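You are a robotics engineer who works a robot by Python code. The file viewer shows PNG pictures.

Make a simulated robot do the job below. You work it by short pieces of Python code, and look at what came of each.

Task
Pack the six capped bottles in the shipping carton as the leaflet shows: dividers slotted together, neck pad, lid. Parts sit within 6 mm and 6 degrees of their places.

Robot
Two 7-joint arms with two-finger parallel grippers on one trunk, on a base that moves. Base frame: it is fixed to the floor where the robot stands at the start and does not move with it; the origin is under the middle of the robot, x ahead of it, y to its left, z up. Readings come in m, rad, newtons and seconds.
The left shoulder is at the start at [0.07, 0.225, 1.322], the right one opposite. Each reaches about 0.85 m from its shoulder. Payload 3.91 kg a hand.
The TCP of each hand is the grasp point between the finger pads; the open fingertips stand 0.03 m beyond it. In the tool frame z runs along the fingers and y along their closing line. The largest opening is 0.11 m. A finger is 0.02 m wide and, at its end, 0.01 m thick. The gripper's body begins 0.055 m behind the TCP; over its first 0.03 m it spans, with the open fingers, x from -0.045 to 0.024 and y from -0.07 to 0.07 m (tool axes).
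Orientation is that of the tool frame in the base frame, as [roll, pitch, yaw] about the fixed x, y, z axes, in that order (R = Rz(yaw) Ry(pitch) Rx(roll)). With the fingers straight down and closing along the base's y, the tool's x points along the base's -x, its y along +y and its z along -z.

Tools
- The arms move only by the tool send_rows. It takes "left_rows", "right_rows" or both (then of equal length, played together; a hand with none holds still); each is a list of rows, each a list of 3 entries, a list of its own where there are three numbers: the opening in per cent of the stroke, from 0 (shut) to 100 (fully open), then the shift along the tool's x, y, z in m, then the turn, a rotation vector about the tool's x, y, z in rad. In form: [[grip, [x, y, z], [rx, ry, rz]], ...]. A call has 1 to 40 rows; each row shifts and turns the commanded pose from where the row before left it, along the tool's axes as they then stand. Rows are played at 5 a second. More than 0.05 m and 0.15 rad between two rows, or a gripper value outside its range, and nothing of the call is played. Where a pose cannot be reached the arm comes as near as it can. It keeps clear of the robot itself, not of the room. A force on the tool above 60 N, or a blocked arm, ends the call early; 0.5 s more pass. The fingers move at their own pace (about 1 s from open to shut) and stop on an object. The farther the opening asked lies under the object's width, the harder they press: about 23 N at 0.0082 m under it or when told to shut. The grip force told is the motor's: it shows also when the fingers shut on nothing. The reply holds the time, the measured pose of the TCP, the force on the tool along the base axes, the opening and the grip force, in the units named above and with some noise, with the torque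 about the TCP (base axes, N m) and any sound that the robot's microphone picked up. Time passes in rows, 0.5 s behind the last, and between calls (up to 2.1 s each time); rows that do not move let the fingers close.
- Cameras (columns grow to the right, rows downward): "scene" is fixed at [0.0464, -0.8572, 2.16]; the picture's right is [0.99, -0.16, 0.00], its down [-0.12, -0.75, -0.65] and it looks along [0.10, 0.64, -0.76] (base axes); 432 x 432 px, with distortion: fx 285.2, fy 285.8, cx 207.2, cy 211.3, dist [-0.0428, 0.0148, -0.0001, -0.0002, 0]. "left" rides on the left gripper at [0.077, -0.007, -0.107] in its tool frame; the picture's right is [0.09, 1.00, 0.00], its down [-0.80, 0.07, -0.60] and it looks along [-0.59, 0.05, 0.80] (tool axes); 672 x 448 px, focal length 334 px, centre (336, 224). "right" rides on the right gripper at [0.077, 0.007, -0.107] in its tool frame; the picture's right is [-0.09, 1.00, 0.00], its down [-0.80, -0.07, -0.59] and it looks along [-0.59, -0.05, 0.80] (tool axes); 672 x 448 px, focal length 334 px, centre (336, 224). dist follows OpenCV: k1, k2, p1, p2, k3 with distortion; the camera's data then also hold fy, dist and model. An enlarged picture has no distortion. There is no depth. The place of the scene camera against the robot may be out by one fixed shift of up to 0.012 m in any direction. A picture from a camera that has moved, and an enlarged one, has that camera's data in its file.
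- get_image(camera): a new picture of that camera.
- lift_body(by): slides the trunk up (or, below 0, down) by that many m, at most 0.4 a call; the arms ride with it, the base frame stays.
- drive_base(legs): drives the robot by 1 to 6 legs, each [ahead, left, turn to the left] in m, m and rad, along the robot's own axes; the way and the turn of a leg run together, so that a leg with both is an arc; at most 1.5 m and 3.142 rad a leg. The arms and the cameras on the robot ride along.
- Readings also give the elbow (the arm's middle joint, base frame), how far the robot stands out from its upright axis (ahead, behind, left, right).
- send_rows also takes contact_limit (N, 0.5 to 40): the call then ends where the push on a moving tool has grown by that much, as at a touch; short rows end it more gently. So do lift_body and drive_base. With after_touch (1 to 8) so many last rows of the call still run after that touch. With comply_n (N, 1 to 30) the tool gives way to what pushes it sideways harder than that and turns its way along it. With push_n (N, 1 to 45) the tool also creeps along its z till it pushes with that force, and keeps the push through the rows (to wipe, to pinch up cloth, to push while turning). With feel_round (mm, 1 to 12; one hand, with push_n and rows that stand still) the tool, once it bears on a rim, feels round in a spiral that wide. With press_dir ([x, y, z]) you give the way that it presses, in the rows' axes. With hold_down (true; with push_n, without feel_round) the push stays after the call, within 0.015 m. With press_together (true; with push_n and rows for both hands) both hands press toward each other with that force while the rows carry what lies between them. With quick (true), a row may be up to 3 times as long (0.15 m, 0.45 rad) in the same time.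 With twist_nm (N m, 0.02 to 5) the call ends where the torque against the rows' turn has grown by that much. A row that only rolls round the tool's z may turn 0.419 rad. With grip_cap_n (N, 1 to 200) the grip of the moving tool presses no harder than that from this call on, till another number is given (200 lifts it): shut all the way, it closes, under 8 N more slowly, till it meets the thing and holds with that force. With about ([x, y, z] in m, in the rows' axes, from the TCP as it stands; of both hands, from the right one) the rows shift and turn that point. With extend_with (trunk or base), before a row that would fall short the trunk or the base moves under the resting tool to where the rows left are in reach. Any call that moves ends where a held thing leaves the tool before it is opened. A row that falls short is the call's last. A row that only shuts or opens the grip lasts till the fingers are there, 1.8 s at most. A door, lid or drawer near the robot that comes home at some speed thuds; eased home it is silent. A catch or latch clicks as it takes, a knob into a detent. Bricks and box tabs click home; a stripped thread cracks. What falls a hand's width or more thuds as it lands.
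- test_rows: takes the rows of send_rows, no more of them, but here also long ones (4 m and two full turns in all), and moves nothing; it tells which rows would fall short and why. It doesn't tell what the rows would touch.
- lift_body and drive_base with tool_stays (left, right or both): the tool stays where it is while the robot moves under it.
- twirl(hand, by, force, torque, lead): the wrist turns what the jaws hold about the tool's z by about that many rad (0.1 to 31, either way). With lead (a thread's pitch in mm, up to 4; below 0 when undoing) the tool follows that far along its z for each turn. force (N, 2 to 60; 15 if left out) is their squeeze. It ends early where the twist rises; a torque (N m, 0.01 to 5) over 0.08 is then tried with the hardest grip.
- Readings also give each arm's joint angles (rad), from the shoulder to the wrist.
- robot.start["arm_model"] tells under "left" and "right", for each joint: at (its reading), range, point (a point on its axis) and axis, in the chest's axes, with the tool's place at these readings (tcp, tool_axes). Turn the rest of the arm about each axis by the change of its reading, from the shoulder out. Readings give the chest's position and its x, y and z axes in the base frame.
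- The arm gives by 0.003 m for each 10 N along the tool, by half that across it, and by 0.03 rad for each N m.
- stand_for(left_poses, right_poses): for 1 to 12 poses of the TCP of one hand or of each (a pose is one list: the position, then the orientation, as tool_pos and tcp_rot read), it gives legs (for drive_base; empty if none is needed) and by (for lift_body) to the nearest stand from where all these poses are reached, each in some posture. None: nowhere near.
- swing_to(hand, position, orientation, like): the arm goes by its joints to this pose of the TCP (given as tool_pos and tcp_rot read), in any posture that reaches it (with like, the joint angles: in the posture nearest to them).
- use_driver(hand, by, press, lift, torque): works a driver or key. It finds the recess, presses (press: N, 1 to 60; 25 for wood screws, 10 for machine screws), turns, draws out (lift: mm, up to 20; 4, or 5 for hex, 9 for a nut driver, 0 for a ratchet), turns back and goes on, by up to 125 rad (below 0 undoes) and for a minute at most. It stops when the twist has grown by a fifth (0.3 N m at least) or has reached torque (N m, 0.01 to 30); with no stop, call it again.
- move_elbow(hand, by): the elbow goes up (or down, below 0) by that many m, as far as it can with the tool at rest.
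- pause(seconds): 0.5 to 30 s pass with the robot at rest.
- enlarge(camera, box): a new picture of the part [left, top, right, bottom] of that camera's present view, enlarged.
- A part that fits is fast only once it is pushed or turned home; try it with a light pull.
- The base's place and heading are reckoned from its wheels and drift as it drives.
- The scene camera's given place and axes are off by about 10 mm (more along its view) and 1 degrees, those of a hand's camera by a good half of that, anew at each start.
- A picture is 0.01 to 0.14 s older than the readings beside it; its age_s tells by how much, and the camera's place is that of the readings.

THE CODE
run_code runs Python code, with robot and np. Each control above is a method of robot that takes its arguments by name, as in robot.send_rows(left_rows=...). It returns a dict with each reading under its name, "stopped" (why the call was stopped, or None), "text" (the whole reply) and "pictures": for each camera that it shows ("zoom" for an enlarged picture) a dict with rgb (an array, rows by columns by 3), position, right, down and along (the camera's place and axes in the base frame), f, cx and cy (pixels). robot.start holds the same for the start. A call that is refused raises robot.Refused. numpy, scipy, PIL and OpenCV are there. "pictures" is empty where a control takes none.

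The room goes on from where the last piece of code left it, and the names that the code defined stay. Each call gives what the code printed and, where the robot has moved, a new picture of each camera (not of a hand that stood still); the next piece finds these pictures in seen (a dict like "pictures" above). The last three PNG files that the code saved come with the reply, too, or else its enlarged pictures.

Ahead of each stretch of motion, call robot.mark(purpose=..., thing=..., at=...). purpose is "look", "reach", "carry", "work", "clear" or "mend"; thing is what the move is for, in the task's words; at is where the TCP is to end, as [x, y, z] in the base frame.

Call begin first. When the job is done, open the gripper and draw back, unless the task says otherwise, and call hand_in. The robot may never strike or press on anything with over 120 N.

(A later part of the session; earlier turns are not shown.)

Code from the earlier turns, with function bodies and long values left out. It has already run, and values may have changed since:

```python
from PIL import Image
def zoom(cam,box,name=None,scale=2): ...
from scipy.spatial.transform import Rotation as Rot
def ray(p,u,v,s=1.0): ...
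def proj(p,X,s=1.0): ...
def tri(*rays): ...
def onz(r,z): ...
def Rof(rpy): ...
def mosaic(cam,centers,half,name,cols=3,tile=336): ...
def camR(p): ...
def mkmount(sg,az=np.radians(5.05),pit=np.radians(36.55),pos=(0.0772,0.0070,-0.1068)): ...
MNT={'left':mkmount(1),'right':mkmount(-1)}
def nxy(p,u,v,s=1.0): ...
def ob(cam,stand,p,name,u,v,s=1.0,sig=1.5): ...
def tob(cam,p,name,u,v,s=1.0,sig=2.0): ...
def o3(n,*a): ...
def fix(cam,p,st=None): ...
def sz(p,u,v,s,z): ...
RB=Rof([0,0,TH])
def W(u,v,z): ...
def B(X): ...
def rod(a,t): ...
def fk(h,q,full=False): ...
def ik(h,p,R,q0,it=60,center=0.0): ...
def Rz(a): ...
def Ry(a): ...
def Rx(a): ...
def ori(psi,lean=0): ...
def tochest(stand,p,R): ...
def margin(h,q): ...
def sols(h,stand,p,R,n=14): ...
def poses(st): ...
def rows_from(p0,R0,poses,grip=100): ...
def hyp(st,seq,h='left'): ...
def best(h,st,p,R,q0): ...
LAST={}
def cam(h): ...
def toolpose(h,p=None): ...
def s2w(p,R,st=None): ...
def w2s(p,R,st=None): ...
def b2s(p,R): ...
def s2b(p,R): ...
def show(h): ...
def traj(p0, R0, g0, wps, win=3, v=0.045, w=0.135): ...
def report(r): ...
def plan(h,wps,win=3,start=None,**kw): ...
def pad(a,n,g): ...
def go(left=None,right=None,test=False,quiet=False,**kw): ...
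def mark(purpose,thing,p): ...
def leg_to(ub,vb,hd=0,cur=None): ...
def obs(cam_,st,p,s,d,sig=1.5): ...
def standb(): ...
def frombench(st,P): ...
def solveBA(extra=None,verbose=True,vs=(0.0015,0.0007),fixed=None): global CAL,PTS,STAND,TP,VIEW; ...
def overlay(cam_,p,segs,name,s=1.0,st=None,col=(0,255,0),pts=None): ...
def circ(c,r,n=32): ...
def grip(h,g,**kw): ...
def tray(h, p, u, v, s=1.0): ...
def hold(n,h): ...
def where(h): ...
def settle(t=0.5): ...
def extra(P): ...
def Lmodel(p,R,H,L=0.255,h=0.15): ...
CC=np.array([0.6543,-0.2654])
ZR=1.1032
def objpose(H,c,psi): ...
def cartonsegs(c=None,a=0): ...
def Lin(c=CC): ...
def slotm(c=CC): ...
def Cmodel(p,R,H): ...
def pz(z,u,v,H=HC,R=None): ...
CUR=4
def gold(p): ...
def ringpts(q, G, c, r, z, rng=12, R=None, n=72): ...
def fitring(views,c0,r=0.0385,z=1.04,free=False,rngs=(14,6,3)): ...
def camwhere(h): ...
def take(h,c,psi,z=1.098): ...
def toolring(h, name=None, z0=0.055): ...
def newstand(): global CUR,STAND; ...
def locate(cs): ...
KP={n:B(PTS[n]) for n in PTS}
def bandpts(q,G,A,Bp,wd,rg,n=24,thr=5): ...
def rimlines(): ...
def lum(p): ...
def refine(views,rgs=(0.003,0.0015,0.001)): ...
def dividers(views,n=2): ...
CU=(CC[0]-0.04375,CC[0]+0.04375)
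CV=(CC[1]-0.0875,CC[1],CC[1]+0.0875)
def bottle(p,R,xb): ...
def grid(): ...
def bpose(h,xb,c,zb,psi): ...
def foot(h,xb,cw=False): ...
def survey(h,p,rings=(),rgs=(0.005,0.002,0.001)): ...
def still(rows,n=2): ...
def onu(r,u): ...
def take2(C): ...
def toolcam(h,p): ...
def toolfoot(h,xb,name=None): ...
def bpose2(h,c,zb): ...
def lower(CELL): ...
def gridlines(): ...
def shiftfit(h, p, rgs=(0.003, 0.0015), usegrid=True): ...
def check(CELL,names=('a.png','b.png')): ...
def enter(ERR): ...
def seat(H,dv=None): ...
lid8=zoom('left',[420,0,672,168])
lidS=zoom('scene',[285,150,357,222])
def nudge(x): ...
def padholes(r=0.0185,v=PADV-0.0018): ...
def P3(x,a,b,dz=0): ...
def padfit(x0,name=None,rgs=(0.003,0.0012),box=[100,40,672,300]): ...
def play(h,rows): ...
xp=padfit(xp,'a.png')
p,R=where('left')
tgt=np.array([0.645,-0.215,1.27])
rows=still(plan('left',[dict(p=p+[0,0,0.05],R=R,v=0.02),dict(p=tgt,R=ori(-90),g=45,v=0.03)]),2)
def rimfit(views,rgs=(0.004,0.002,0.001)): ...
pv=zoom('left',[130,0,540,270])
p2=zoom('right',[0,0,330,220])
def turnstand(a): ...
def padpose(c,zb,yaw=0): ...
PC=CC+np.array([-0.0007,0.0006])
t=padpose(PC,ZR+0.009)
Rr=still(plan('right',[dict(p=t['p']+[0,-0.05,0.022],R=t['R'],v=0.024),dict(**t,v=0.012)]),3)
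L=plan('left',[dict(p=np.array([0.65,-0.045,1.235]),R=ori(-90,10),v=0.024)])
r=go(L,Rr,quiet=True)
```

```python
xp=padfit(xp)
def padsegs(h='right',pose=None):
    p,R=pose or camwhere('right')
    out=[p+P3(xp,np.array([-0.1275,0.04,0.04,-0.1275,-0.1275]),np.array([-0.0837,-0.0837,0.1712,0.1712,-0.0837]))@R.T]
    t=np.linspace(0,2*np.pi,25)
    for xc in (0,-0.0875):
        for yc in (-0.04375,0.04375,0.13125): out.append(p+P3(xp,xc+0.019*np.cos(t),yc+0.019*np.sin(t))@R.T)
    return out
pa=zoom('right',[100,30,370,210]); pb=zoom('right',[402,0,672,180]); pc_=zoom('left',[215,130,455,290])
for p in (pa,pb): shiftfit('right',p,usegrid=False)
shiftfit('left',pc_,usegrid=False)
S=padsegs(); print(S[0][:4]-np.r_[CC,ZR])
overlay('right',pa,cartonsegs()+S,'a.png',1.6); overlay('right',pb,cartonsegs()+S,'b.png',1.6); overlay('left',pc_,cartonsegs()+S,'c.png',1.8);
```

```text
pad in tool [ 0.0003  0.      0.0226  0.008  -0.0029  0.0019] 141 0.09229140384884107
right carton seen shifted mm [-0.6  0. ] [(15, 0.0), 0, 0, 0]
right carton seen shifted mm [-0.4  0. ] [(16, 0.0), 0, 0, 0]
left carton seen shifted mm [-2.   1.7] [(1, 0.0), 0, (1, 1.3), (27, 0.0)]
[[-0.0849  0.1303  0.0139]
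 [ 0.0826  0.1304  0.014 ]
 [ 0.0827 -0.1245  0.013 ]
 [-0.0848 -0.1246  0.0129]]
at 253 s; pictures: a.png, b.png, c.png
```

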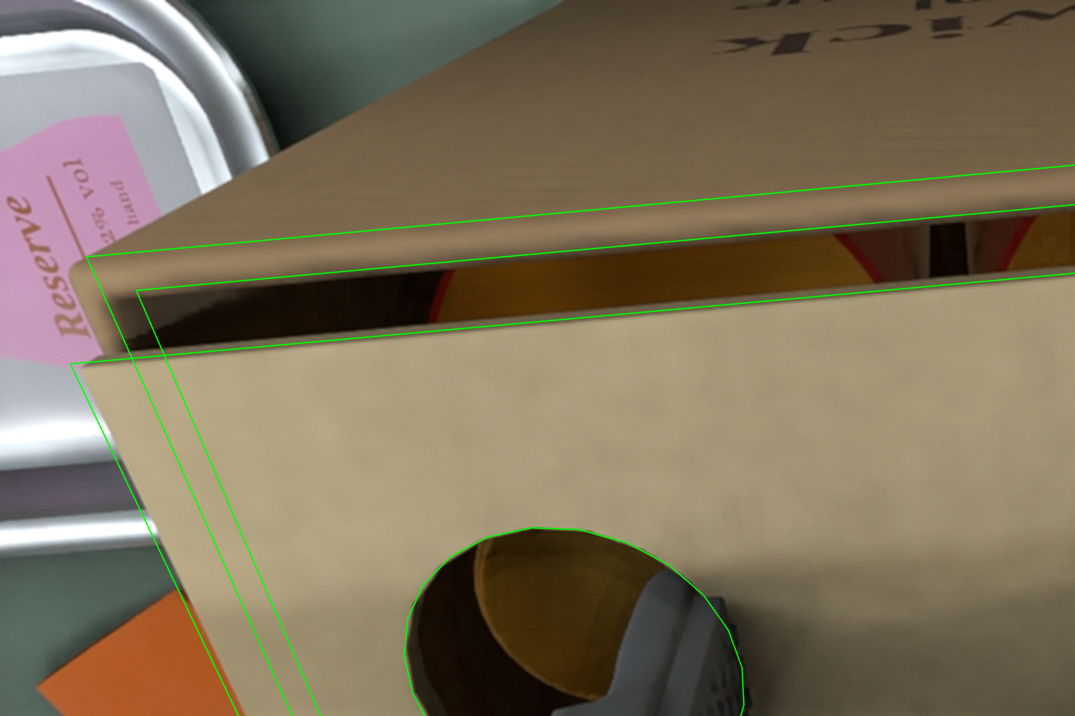

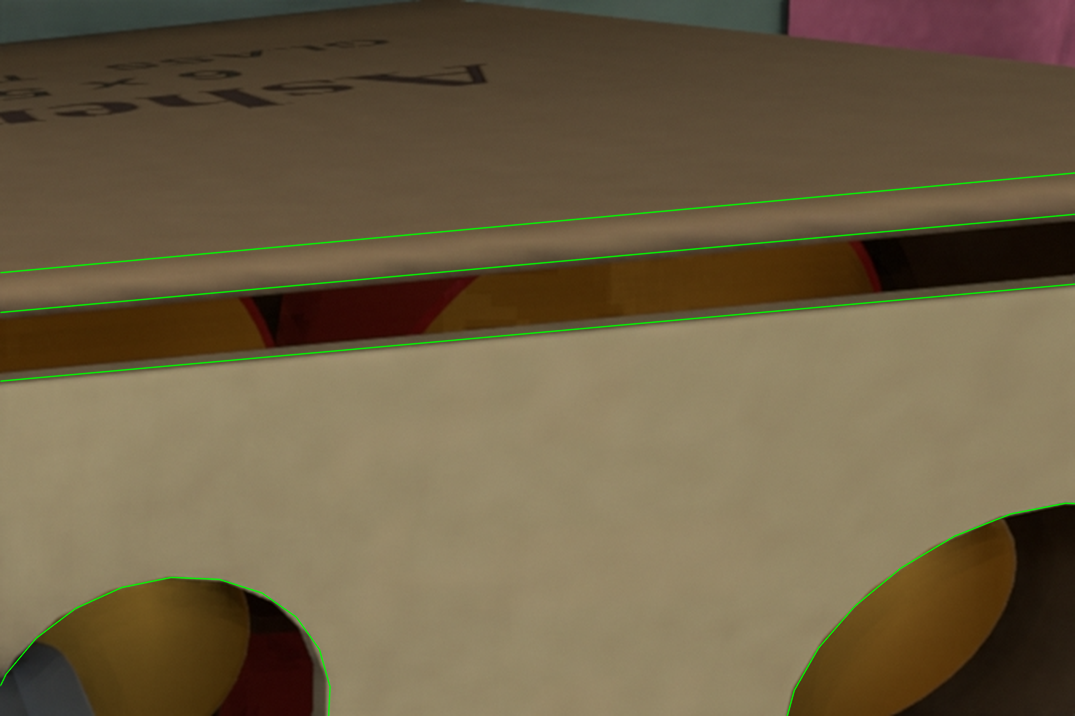

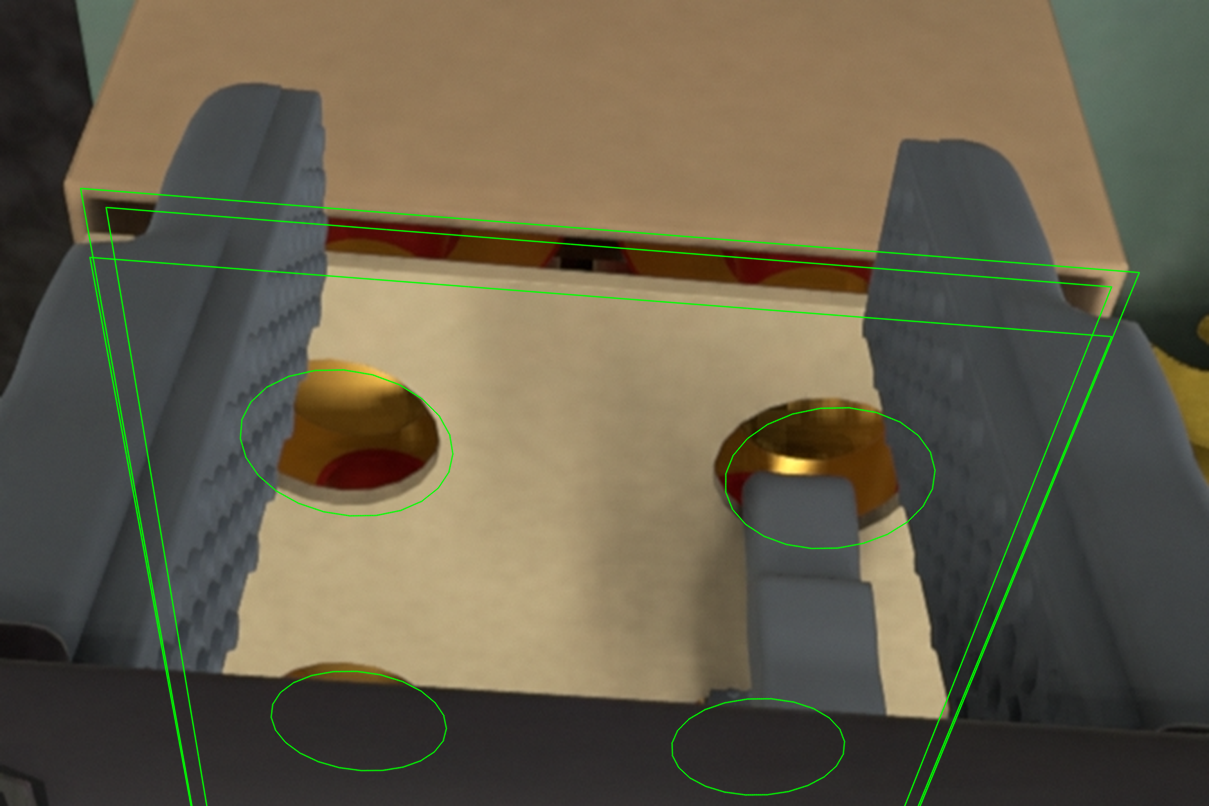

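```python
def avgpose(h,n=8):
    P=[toolpose(h) for _ in range(n)]
    return np.mean([p for p,_ in P],0),Rot.from_matrix(np.array([R for _,R in P])).mean().as_matrix()
def azoom(h,box,pose,name=None,scale=2):
    p=dict(zoom(h,box,name,scale)); Rm,pm=MNT[h]; R=pose[1]@Rm
    p.update(position=pose[0]+pose[1]@pm,right=R[:,0],down=R[:,1],along=R[:,2]); return p
AP={h:avgpose(h) for h in ('left','right')}
for h in AP: print(h,s2b(*AP[h])[0])
pa=azoom('right',[105,75,225,155],AP['right']); 
S=padsegs(pose=s2b(*AP['right'])); print(S[0][:4]-np.r_[CC,ZR])
overlay('right',pa,cartonsegs()+S,'a.png',1.6)
pc_=azoom('left',[215,140,335,220],AP['left']); overlay('left',pc_,cartonsegs()+S,'b.png',1.6)
pd_=azoom('left',[335,150,455,230],AP['left']); overlay('left',pd_,cartonsegs()+S,'c.png',1.6)
pe=azoom('right',[100,0,672,381],AP['right']); shiftfit('right',pe,usegrid=False)
for b in ([100,30,370,210],[402,0,672,180]): shiftfit('right',azoom('right',b,AP['right']),usegrid=False)
```

```text
left [ 0.6475 -0.0436  1.2346]
right [ 0.6965 -0.2186  1.1394]
[[-0.0849  0.1303  0.0139]
 [ 0.0826  0.1304  0.014 ]
 [ 0.0827 -0.1245  0.013 ]
 [-0.0848 -0.1246  0.0129]]
right carton seen shifted mm [-0.4  5. ] [(33, 0.0), 0, 0, (4, 1.1)]
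right carton seen shifted mm [-0.6  0. ] [(15, 0.0), 0, 0, 0]
right carton seen shifted mm [-0.4  0. ] [(16, 0.0), 0, 0, 0]
at 253 s; pictures: a.png, b.png, c.png
```

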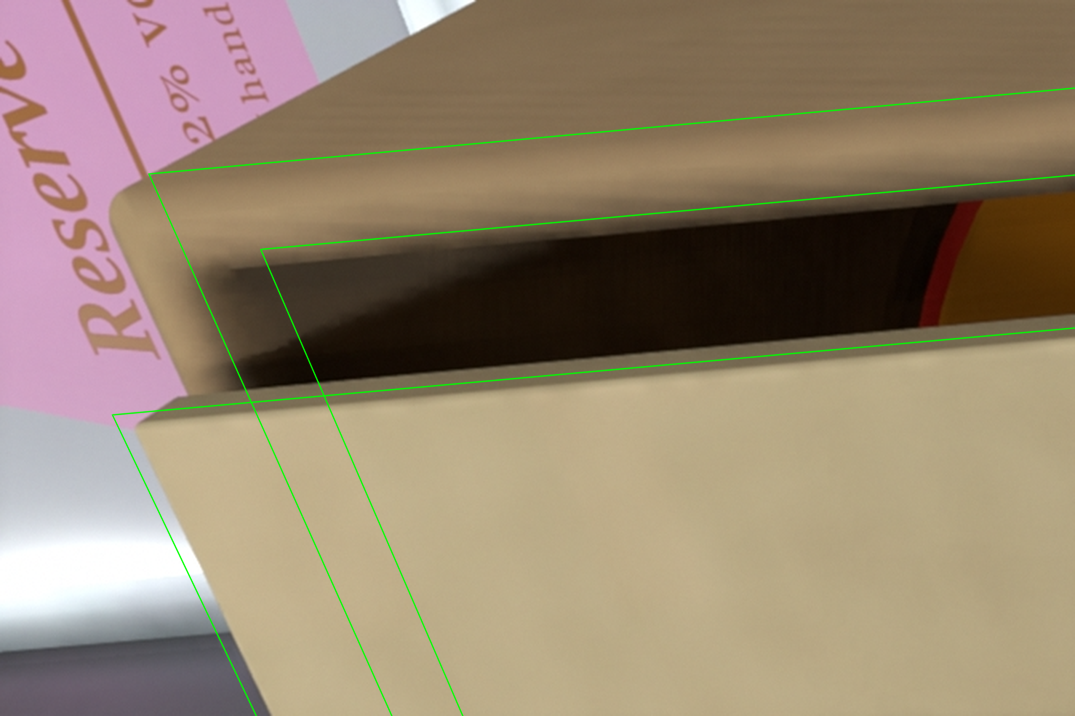

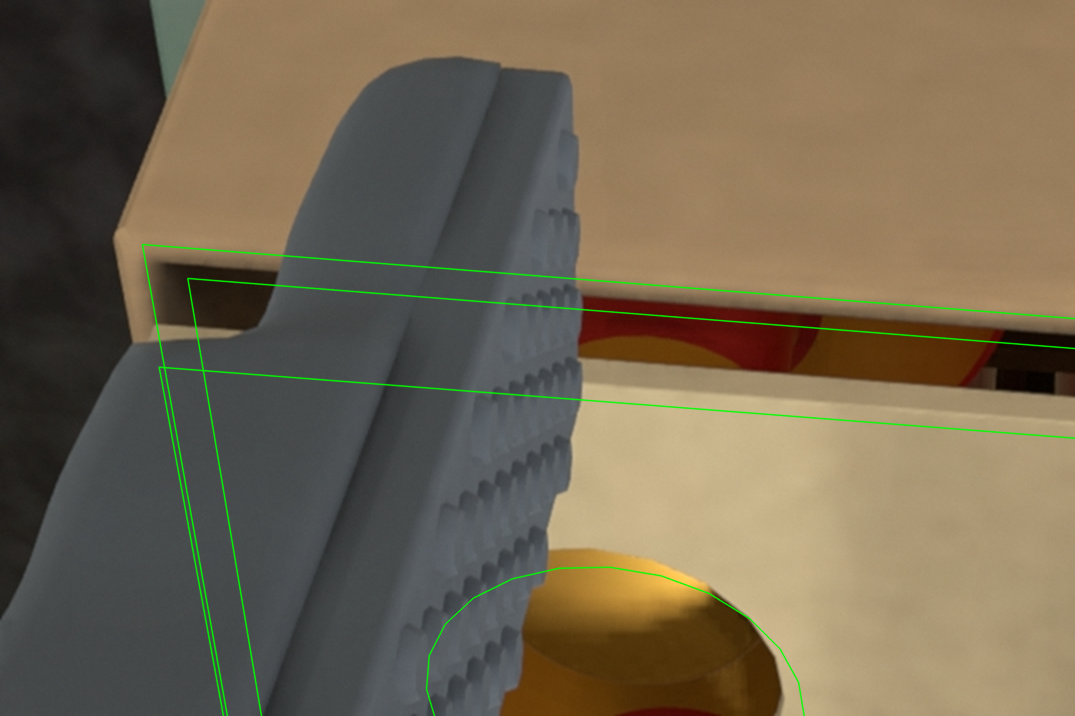

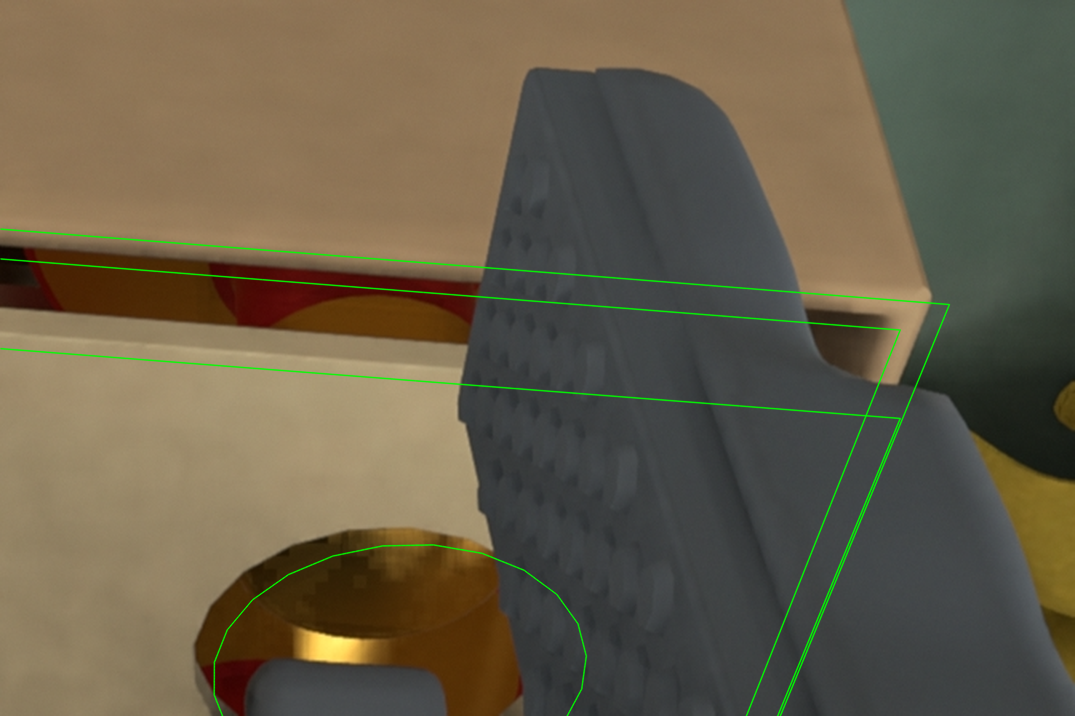

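```python
p,R=where('right')
mark('carry','neck pad',p+[0,-0.0012,-0.009])
rows=still(plan('right',[dict(p=p+[0.0001,-0.0012,-0.002],t=2),dict(p=p+[0.0001,-0.0012,-0.009],v=0.003)],win=1),2)
print(np.round(np.sum([r_[1] for r_ in rows],0),4),len(rows))
r=go(right=rows,contact_limit=2.5,quiet=True); print(r['stopped'],r['right_force'],r['right_torque']); show('right')
xp=padfit(xp)
zoom('right',[105,75,225,155],'a.png',1.6); zoom('left',[215,130,455,290],'b.png',1.8); zoom('right',[402,20,672,200],'c.png',1.6);
```

```text
[0.0001 0.0012 0.009 ] 8
STOPPED stopped in row 7 (right hand): the force on the tool changed by as much as was asked; the commanded pose now lies on the row's line, as far along as the tool got
  time_s 254.6
  left_tool_pos [0.6246, -0.1715, 1.2346]
  left_tcp_rot [-3.138, 0.175, 1.359]
  left_force [0.9, 1.1, -0.7]
  left_torque [0.0, 0.01, 0.02]
  left_opening 0.0496
  left_gripper_force 0.1
  left_joint angles [2.244, 0.894, -2.225, 1.822, -1.229, 0.476, 0.885]
  left_elbow [0.4182, 0.0782, 1.5416]
  right_tool_pos [0.6328, -0.3543, 1.1312]
  right_tcp_rot [3.138, 0.0, -0.21]
  right_force [0.0, 0.6, 0.2]
  right_torque [0.02, 0.01, 0.0]
  right_opening 0.049
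  right_gripper_force 23.3
  right_joint angles [1.765, -0.168, -2.026, 1.059, -1.23, 0.396, -0.319]
  right_elbow [0.417, -0.541, 1.4704]
  right joints allow a turn about the tool's z of [3.491, -2.443]
  robot x, y, heading [0.0977, -0.3128, -0.213]
  chest position [0.1056, -0.3121, 1.4243]
  stops so far 1, the hardest at 67 N
  stopped in row 7 (right hand) the force on the tool changed by as much as was asked; the commanded pose now lies on the row's line, as far along as the tool got
stopped in row 7 (right hand): the force on the tool changed by as much as was asked; the commanded pose now lies on the row's line, as far along as the tool got [0.0, 0.6, 0.2] [0.02, 0.01, 0.0]
right bench [ 0.6968 -0.2206  1.1303] psi -179.79 z-axis [ 0.0012 -0.0049 -1.    ]
pad in tool [ 0.0003  0.0001  0.0225  0.0086 -0.0053  0.0022] 142 0.09567392055247204
at 255 s; pictures: scene, right, a.png, b.png, c.png
```

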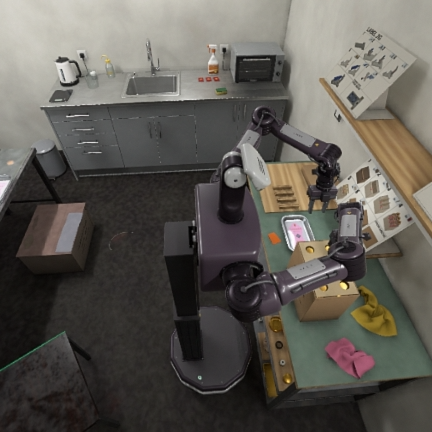

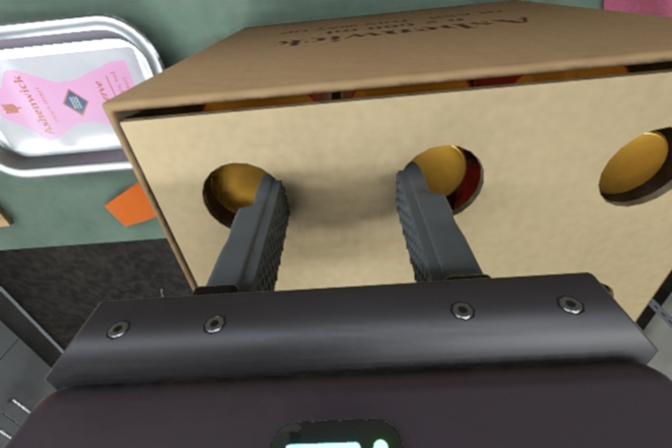

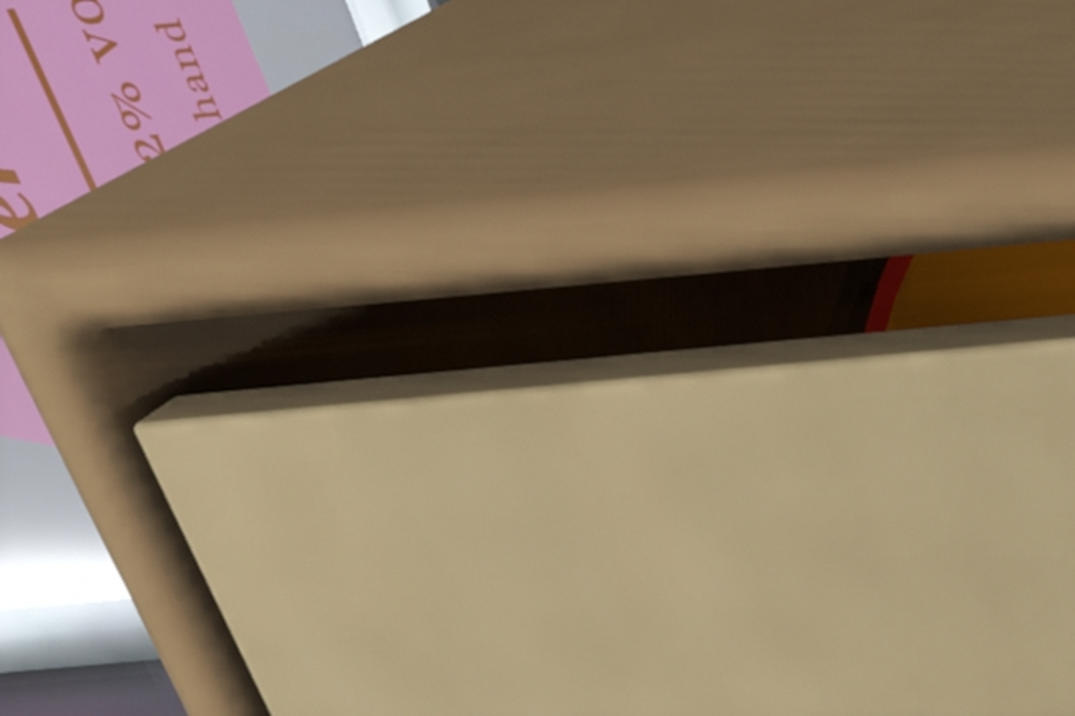

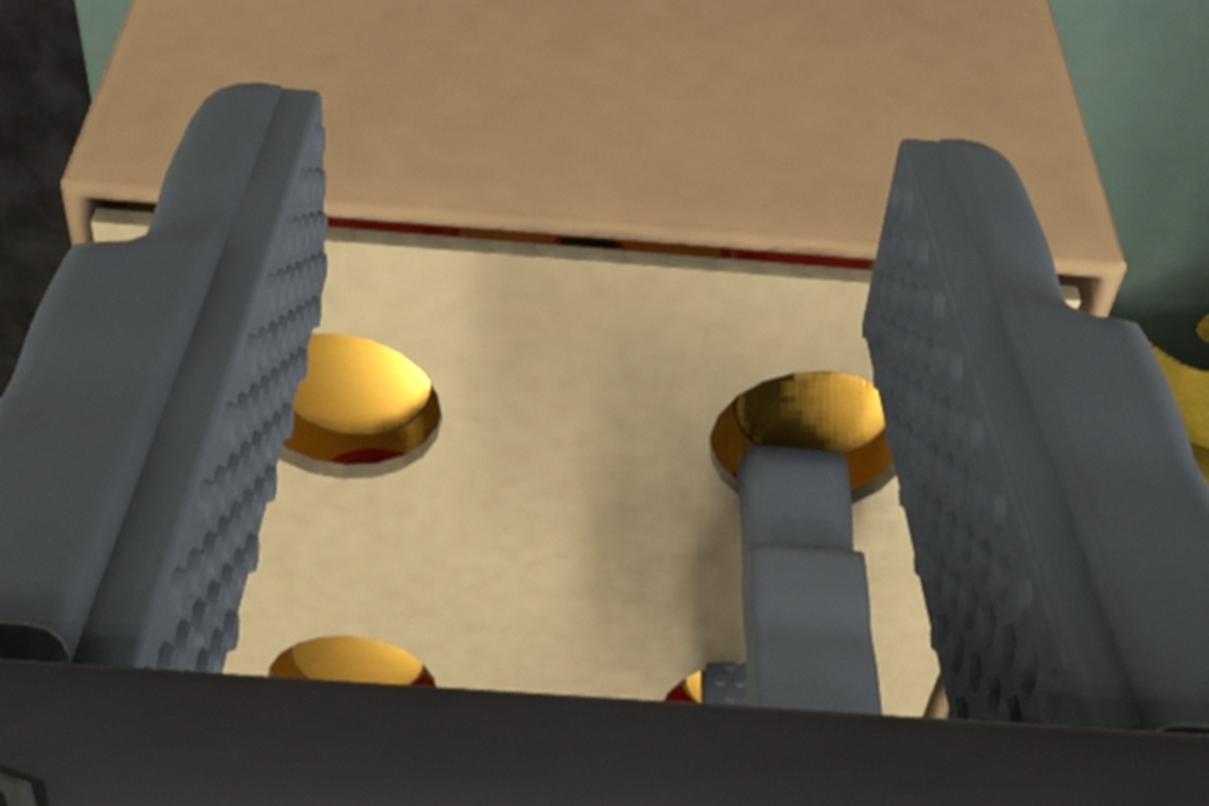

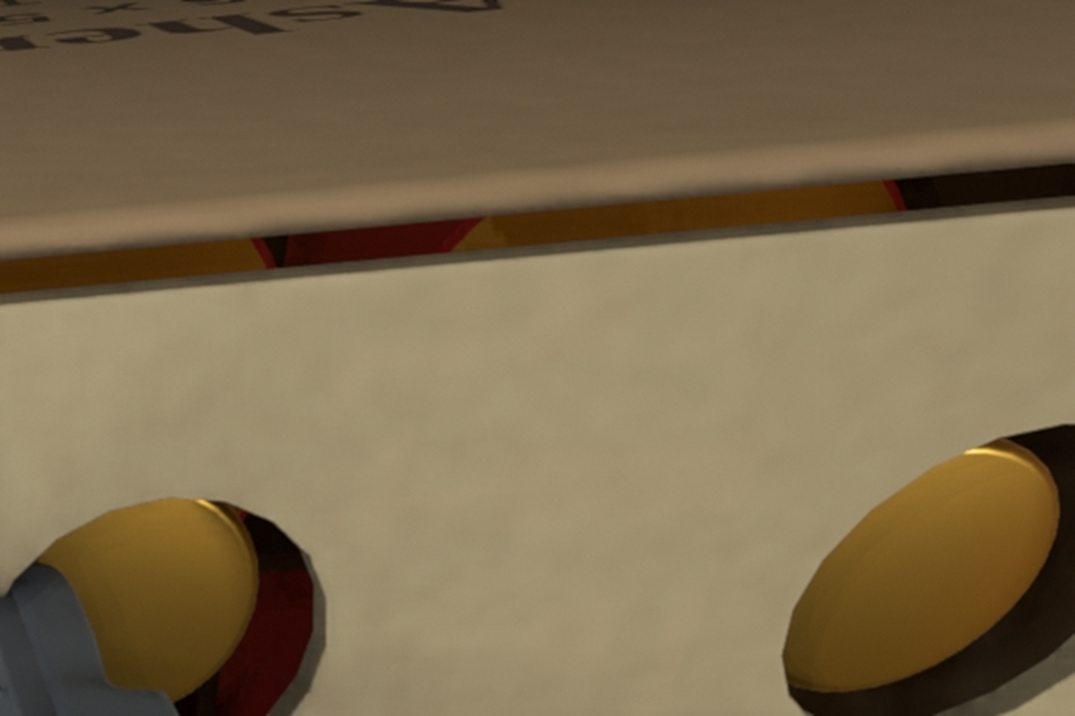

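```python
p,R=where('right')
mark('clear','neck pad',p+[0,0,0.0])
r=grip('right',52); print(r['text'][-300:])
zoom('right',[100,0,672,381],'a.png',1.8); zoom('left',[215,130,455,290],'b.png',1.8);
```

```text
right open 0.0568 F 0.0 [-0.4, 0.0, -0.3] [0.02, 0.0, 0.01]
unk travel left (down, up): [-0.919, 0.021]
robot x, y, heading: [0.0977, -0.3128, -0.213]
stands out: [0.634, 0.265, 0.532, 0.286]
chest position: [0.1055, -0.312, 1.4244]
chest axes: [[0.9776, -0.2102, -0.0046], [0.2102, 0.9777, -0.0018], [0.0049, 0.0008, 1.0]]
stops so far: 1, the hardest at 67 N
at 255 s; pictures: scene, right, a.png, b.png
```

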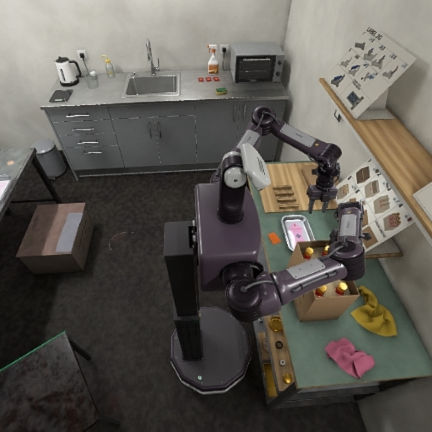

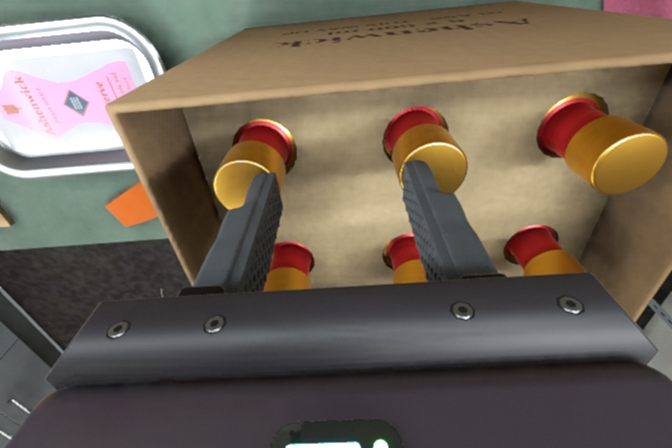

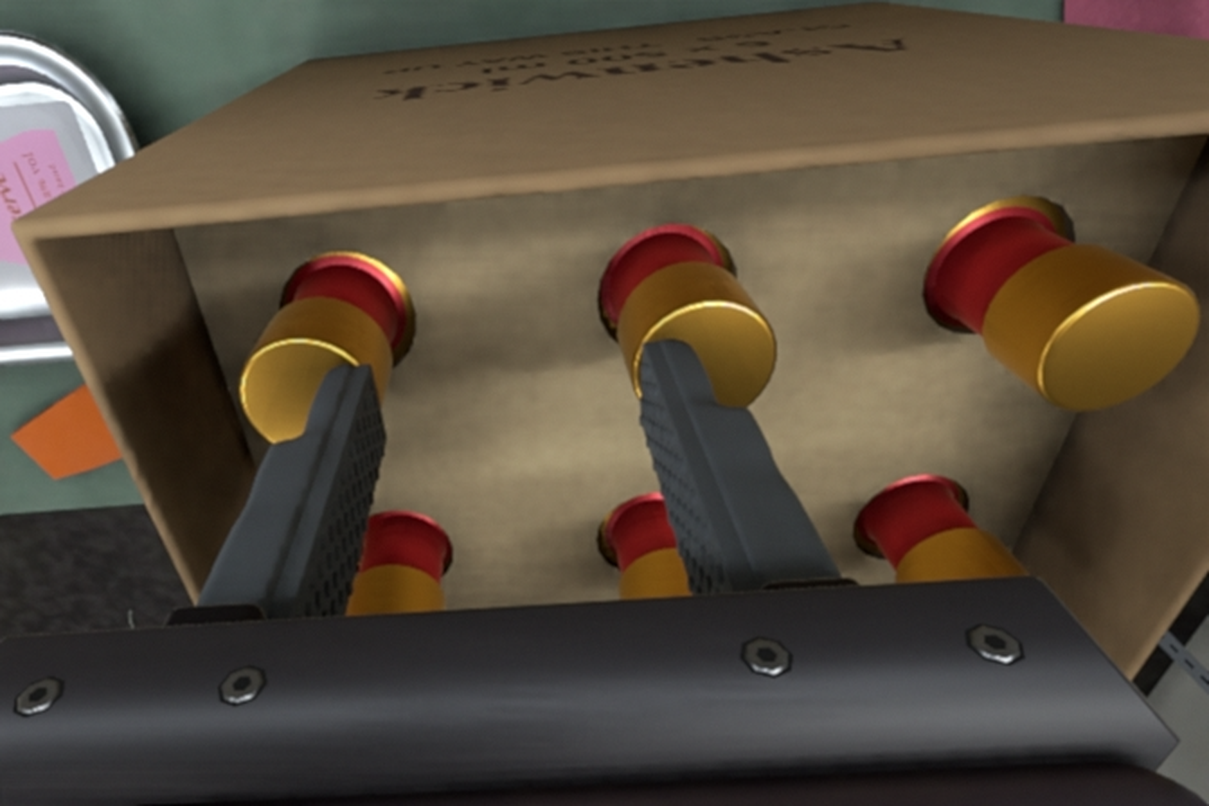

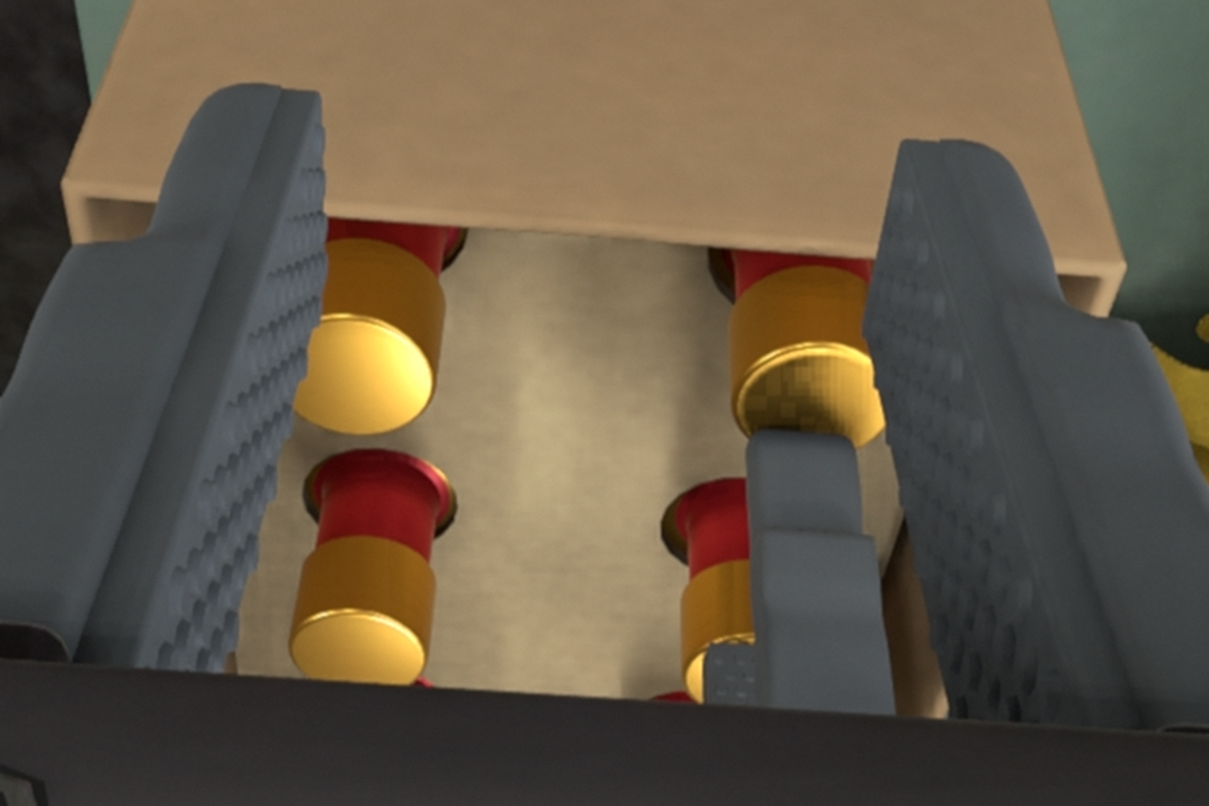

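```python
import os,glob
print([f for f in glob.glob('*.png') if 'zoom' not in f][:80])
p=zoom('right',[170,60,672,290]); 
def padat(z): 
    return [circ([u-0.0007,v+0.0018,z],0.019) for u in CU for v in CV]+[np.array([[-.0835,-.127,0],[.0835,-.127,0],[.0835,.127,0],[-.0835,.127,0],[-.0835,-.127,0]])+[CC[0]-0.0007,CC[1]+0.0018,z]]
overlay('right',p,padat(1.0565),'a.png',2.0)
zoom('scene',[325,160,432,267],'b.png',2);
```

```text
['a.png', 'c.png', 'b.png']
at 255 s; pictures: a.png, b.png
```

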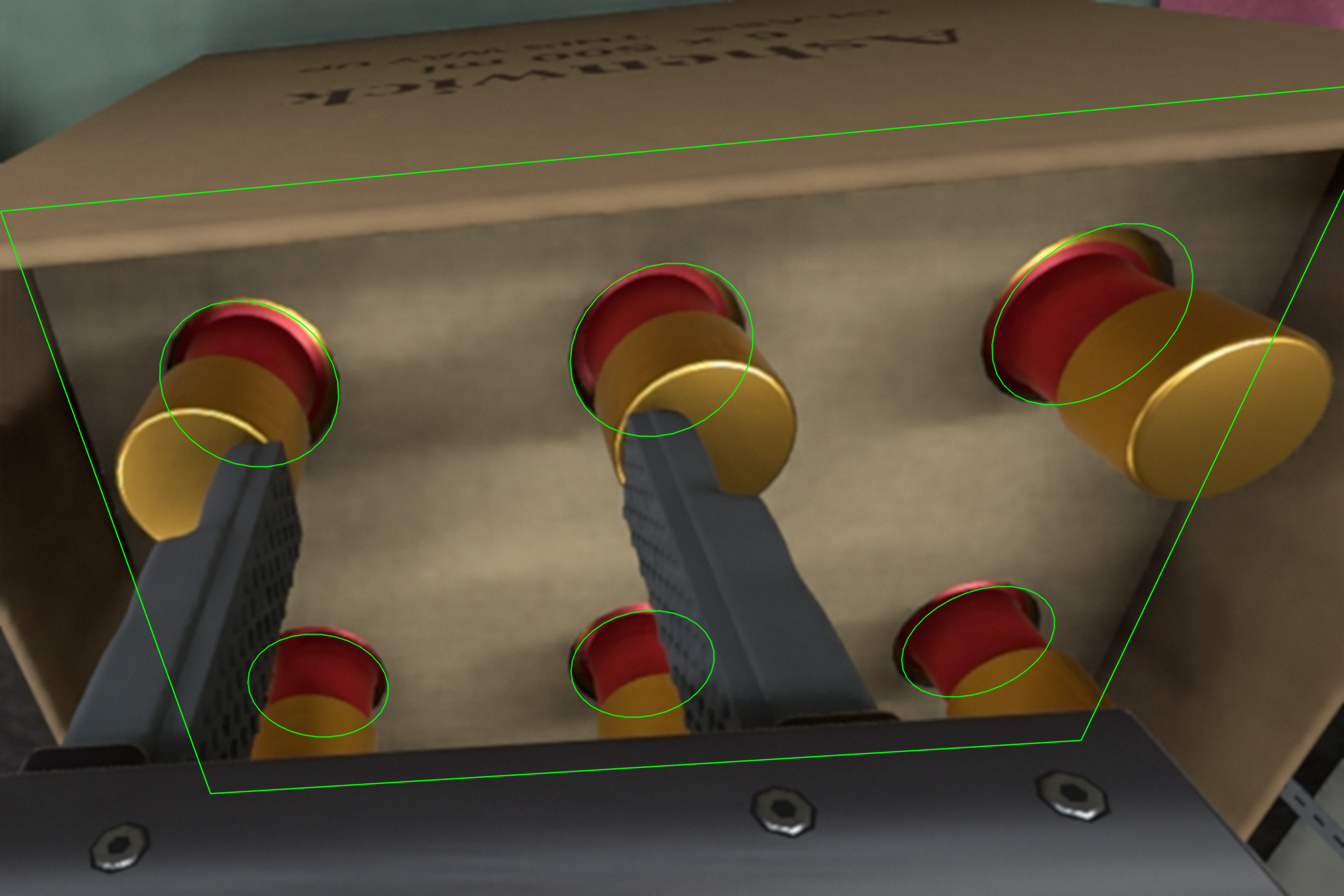

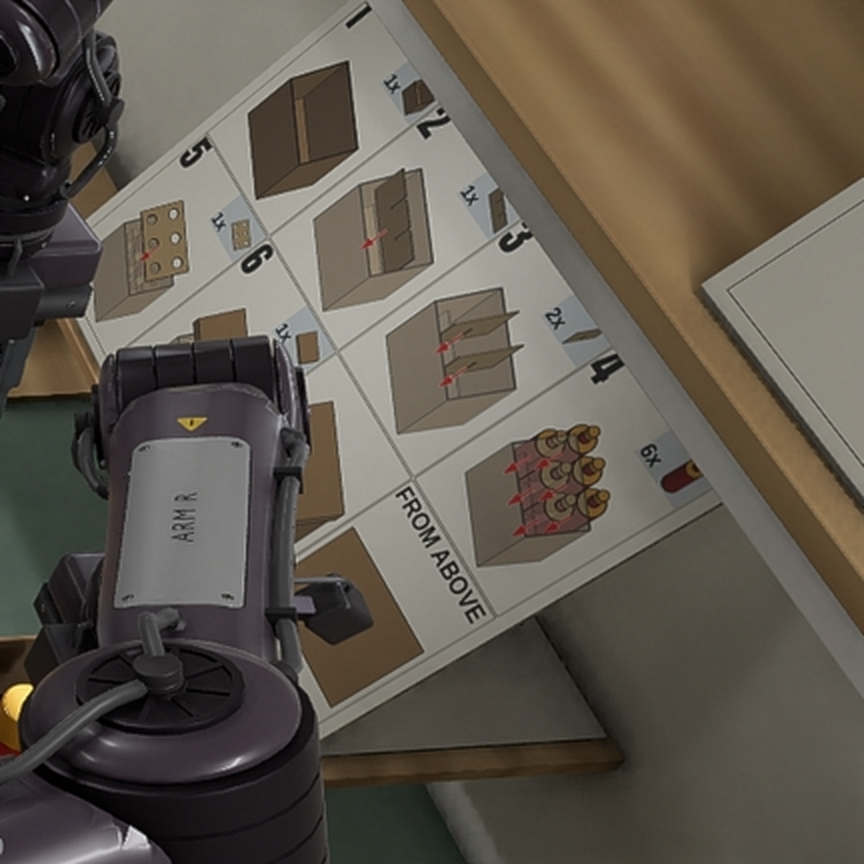

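```python
am=robot.start['arm_model']['left']; print(am)
print({k:np.round(v,4) for k,v in KP.items()})
Image.fromarray(lid8['rgb']).resize((1344,896),Image.LANCZOS).save('a.png'); Image.fromarray(lidS['rgb']).resize((864,864),Image.LANCZOS).save('b.png')
print(LAST['left_joint angles'],LAST['right_joint angles'])
```

```text
{'at': [-0.1398, 2.47174, 0.55763, 2.02196, -1.31877, 0.90722, 2.48081], 'range': [[-1.15192, 2.96706], [-0.40143, 2.56563], [-2.56563, 2.56563], [0.03491, 2.51327], [-1.46608, 1.46608], [-2.00713, 2.00713], [-3.00197, 3.00197]], 'point': [[0.0659, 0.1542, 0.0005], [0.0659, 0.2242, 0.0005], [0.0755, 0.28, 0.0705], [0.1156, 0.402, 0.2378], [0.3391, 0.226, 0.2109], [0.386, 0.2623, 0.1649], [0.3863, 0.2623, 0.1099]], 'axis': [[0.0, -1.0, -0.0006], [0.9907, 0.0001, -0.1362], [-0.1068, -0.6204, -0.777], [0.4525, 0.6655, -0.5936], [-0.4821, -0.3774, -0.7907], [-0.6137, 0.7896, -0.0027], [-0.0053, -0.0008, 1.0]], 'slides': [False, False, False, False, False, False, False], 'tcp': [0.387, 0.2624, -0.0251], 'tool_axes': [[-1.0, 0.0001, -0.0053], [0.0001, 1.0, 0.0008], [0.0053, 0.0008, -1.0]]}
{'LBn': array([0.5573, 0.4473, 0.8578]), 'LTf': array([0.8111, 0.4471, 1.0071]), 'LTn': array([0.5564, 0.4469, 1.0071]), 'Ls1a': array([0.6333, 0.4471, 1.0069]), 'Ls1b': array([0.6462, 0.4471, 1.0075]), 'Ls2a': array([0.7203, 0.4471, 1.008 ]), 'Ls2b': array([0.7331, 0.447 , 1.0085]), 'board_nr': array([0.5351, 0.253 , 0.8564]), 'c1Bn': array([0.5993, 0.3374, 0.8657]), 'c1Tf': array([0.7676, 0.3375, 1.0072]), 'c1Tn': array([0.6005, 0.3374, 1.007 ]), 'c2Bn': array([0.601 , 0.3923, 0.8577]), 'c2Tf': array([0.7672, 0.3924, 1.007 ]), 'c2Tn': array([0.6004, 0.3922, 1.0071]), 'cB_fl': array([ 0.7429, -0.132 ,  0.8488]), 'cB_nl': array([ 0.565 , -0.1326,  0.8488]), 'cB_nr': array([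 0.5654, -0.3982,  0.8489]), 'cT_fl': array([ 0.7435, -0.1324,  1.1032]), 'cT_nl': array([ 0.565 , -0.1324,  1.1032]), 'cT_nr': array([ 0.565 , -0.3986,  1.1033]), 'cap00': array([0.5882, 0.5366, 1.1022]), 'cap01': array([0.5884, 0.6366, 1.1013]), 'cap10': array([0.689 , 0.537 , 1.1011]), 'cap11': array([0.6884, 0.6367, 1.101 ]), 'cap20': array([0.7879, 0.5369, 1.1014]), 'cap21': array([0.7876, 0.6366, 1.102 ]), 'dia': array([0.6881, 0.0741, 0.8509]), 'ledge': array([0.8749, 0.2603, 1.0115]), 'lid_fl': array([1.0456, 0.6131, 0.9   ]), 'lid_nr': array([0.8545, 0.3334, 0.9022]), 'or1': array([0.5348, 0.0282, 0.85  ]), 'or2': array([0.5845, 0.0459, 0.85  ]), 'or3': array([0.5546, 0.1067, 0.8546]), 'or4': array([0.5195, 0.0941, 0.8555]), 'padBn': array([0.5572, 0.2824, 0.8579]), 'padTf': array([0.8114, 0.2825, 1.025 ]), 'padTn': array([0.557 , 0.2827, 1.0248]), 'tr1': array([0.6395, 0.1801, 0.8512]), 'tr2': array([0.7363, 0.1802, 0.8512]), 'tr3': array([ 0.6397, -0.0141,  0.8511]), 'wheat': array([0.688 , 0.1387, 0.851 ])}
[2.244, 0.894, -2.225, 1.822, -1.229, 0.476, 0.885] [1.765, -0.173, -2.03, 1.049, -1.232, 0.4, -0.323]
at 255 s; pictures: a.png, b.png
```

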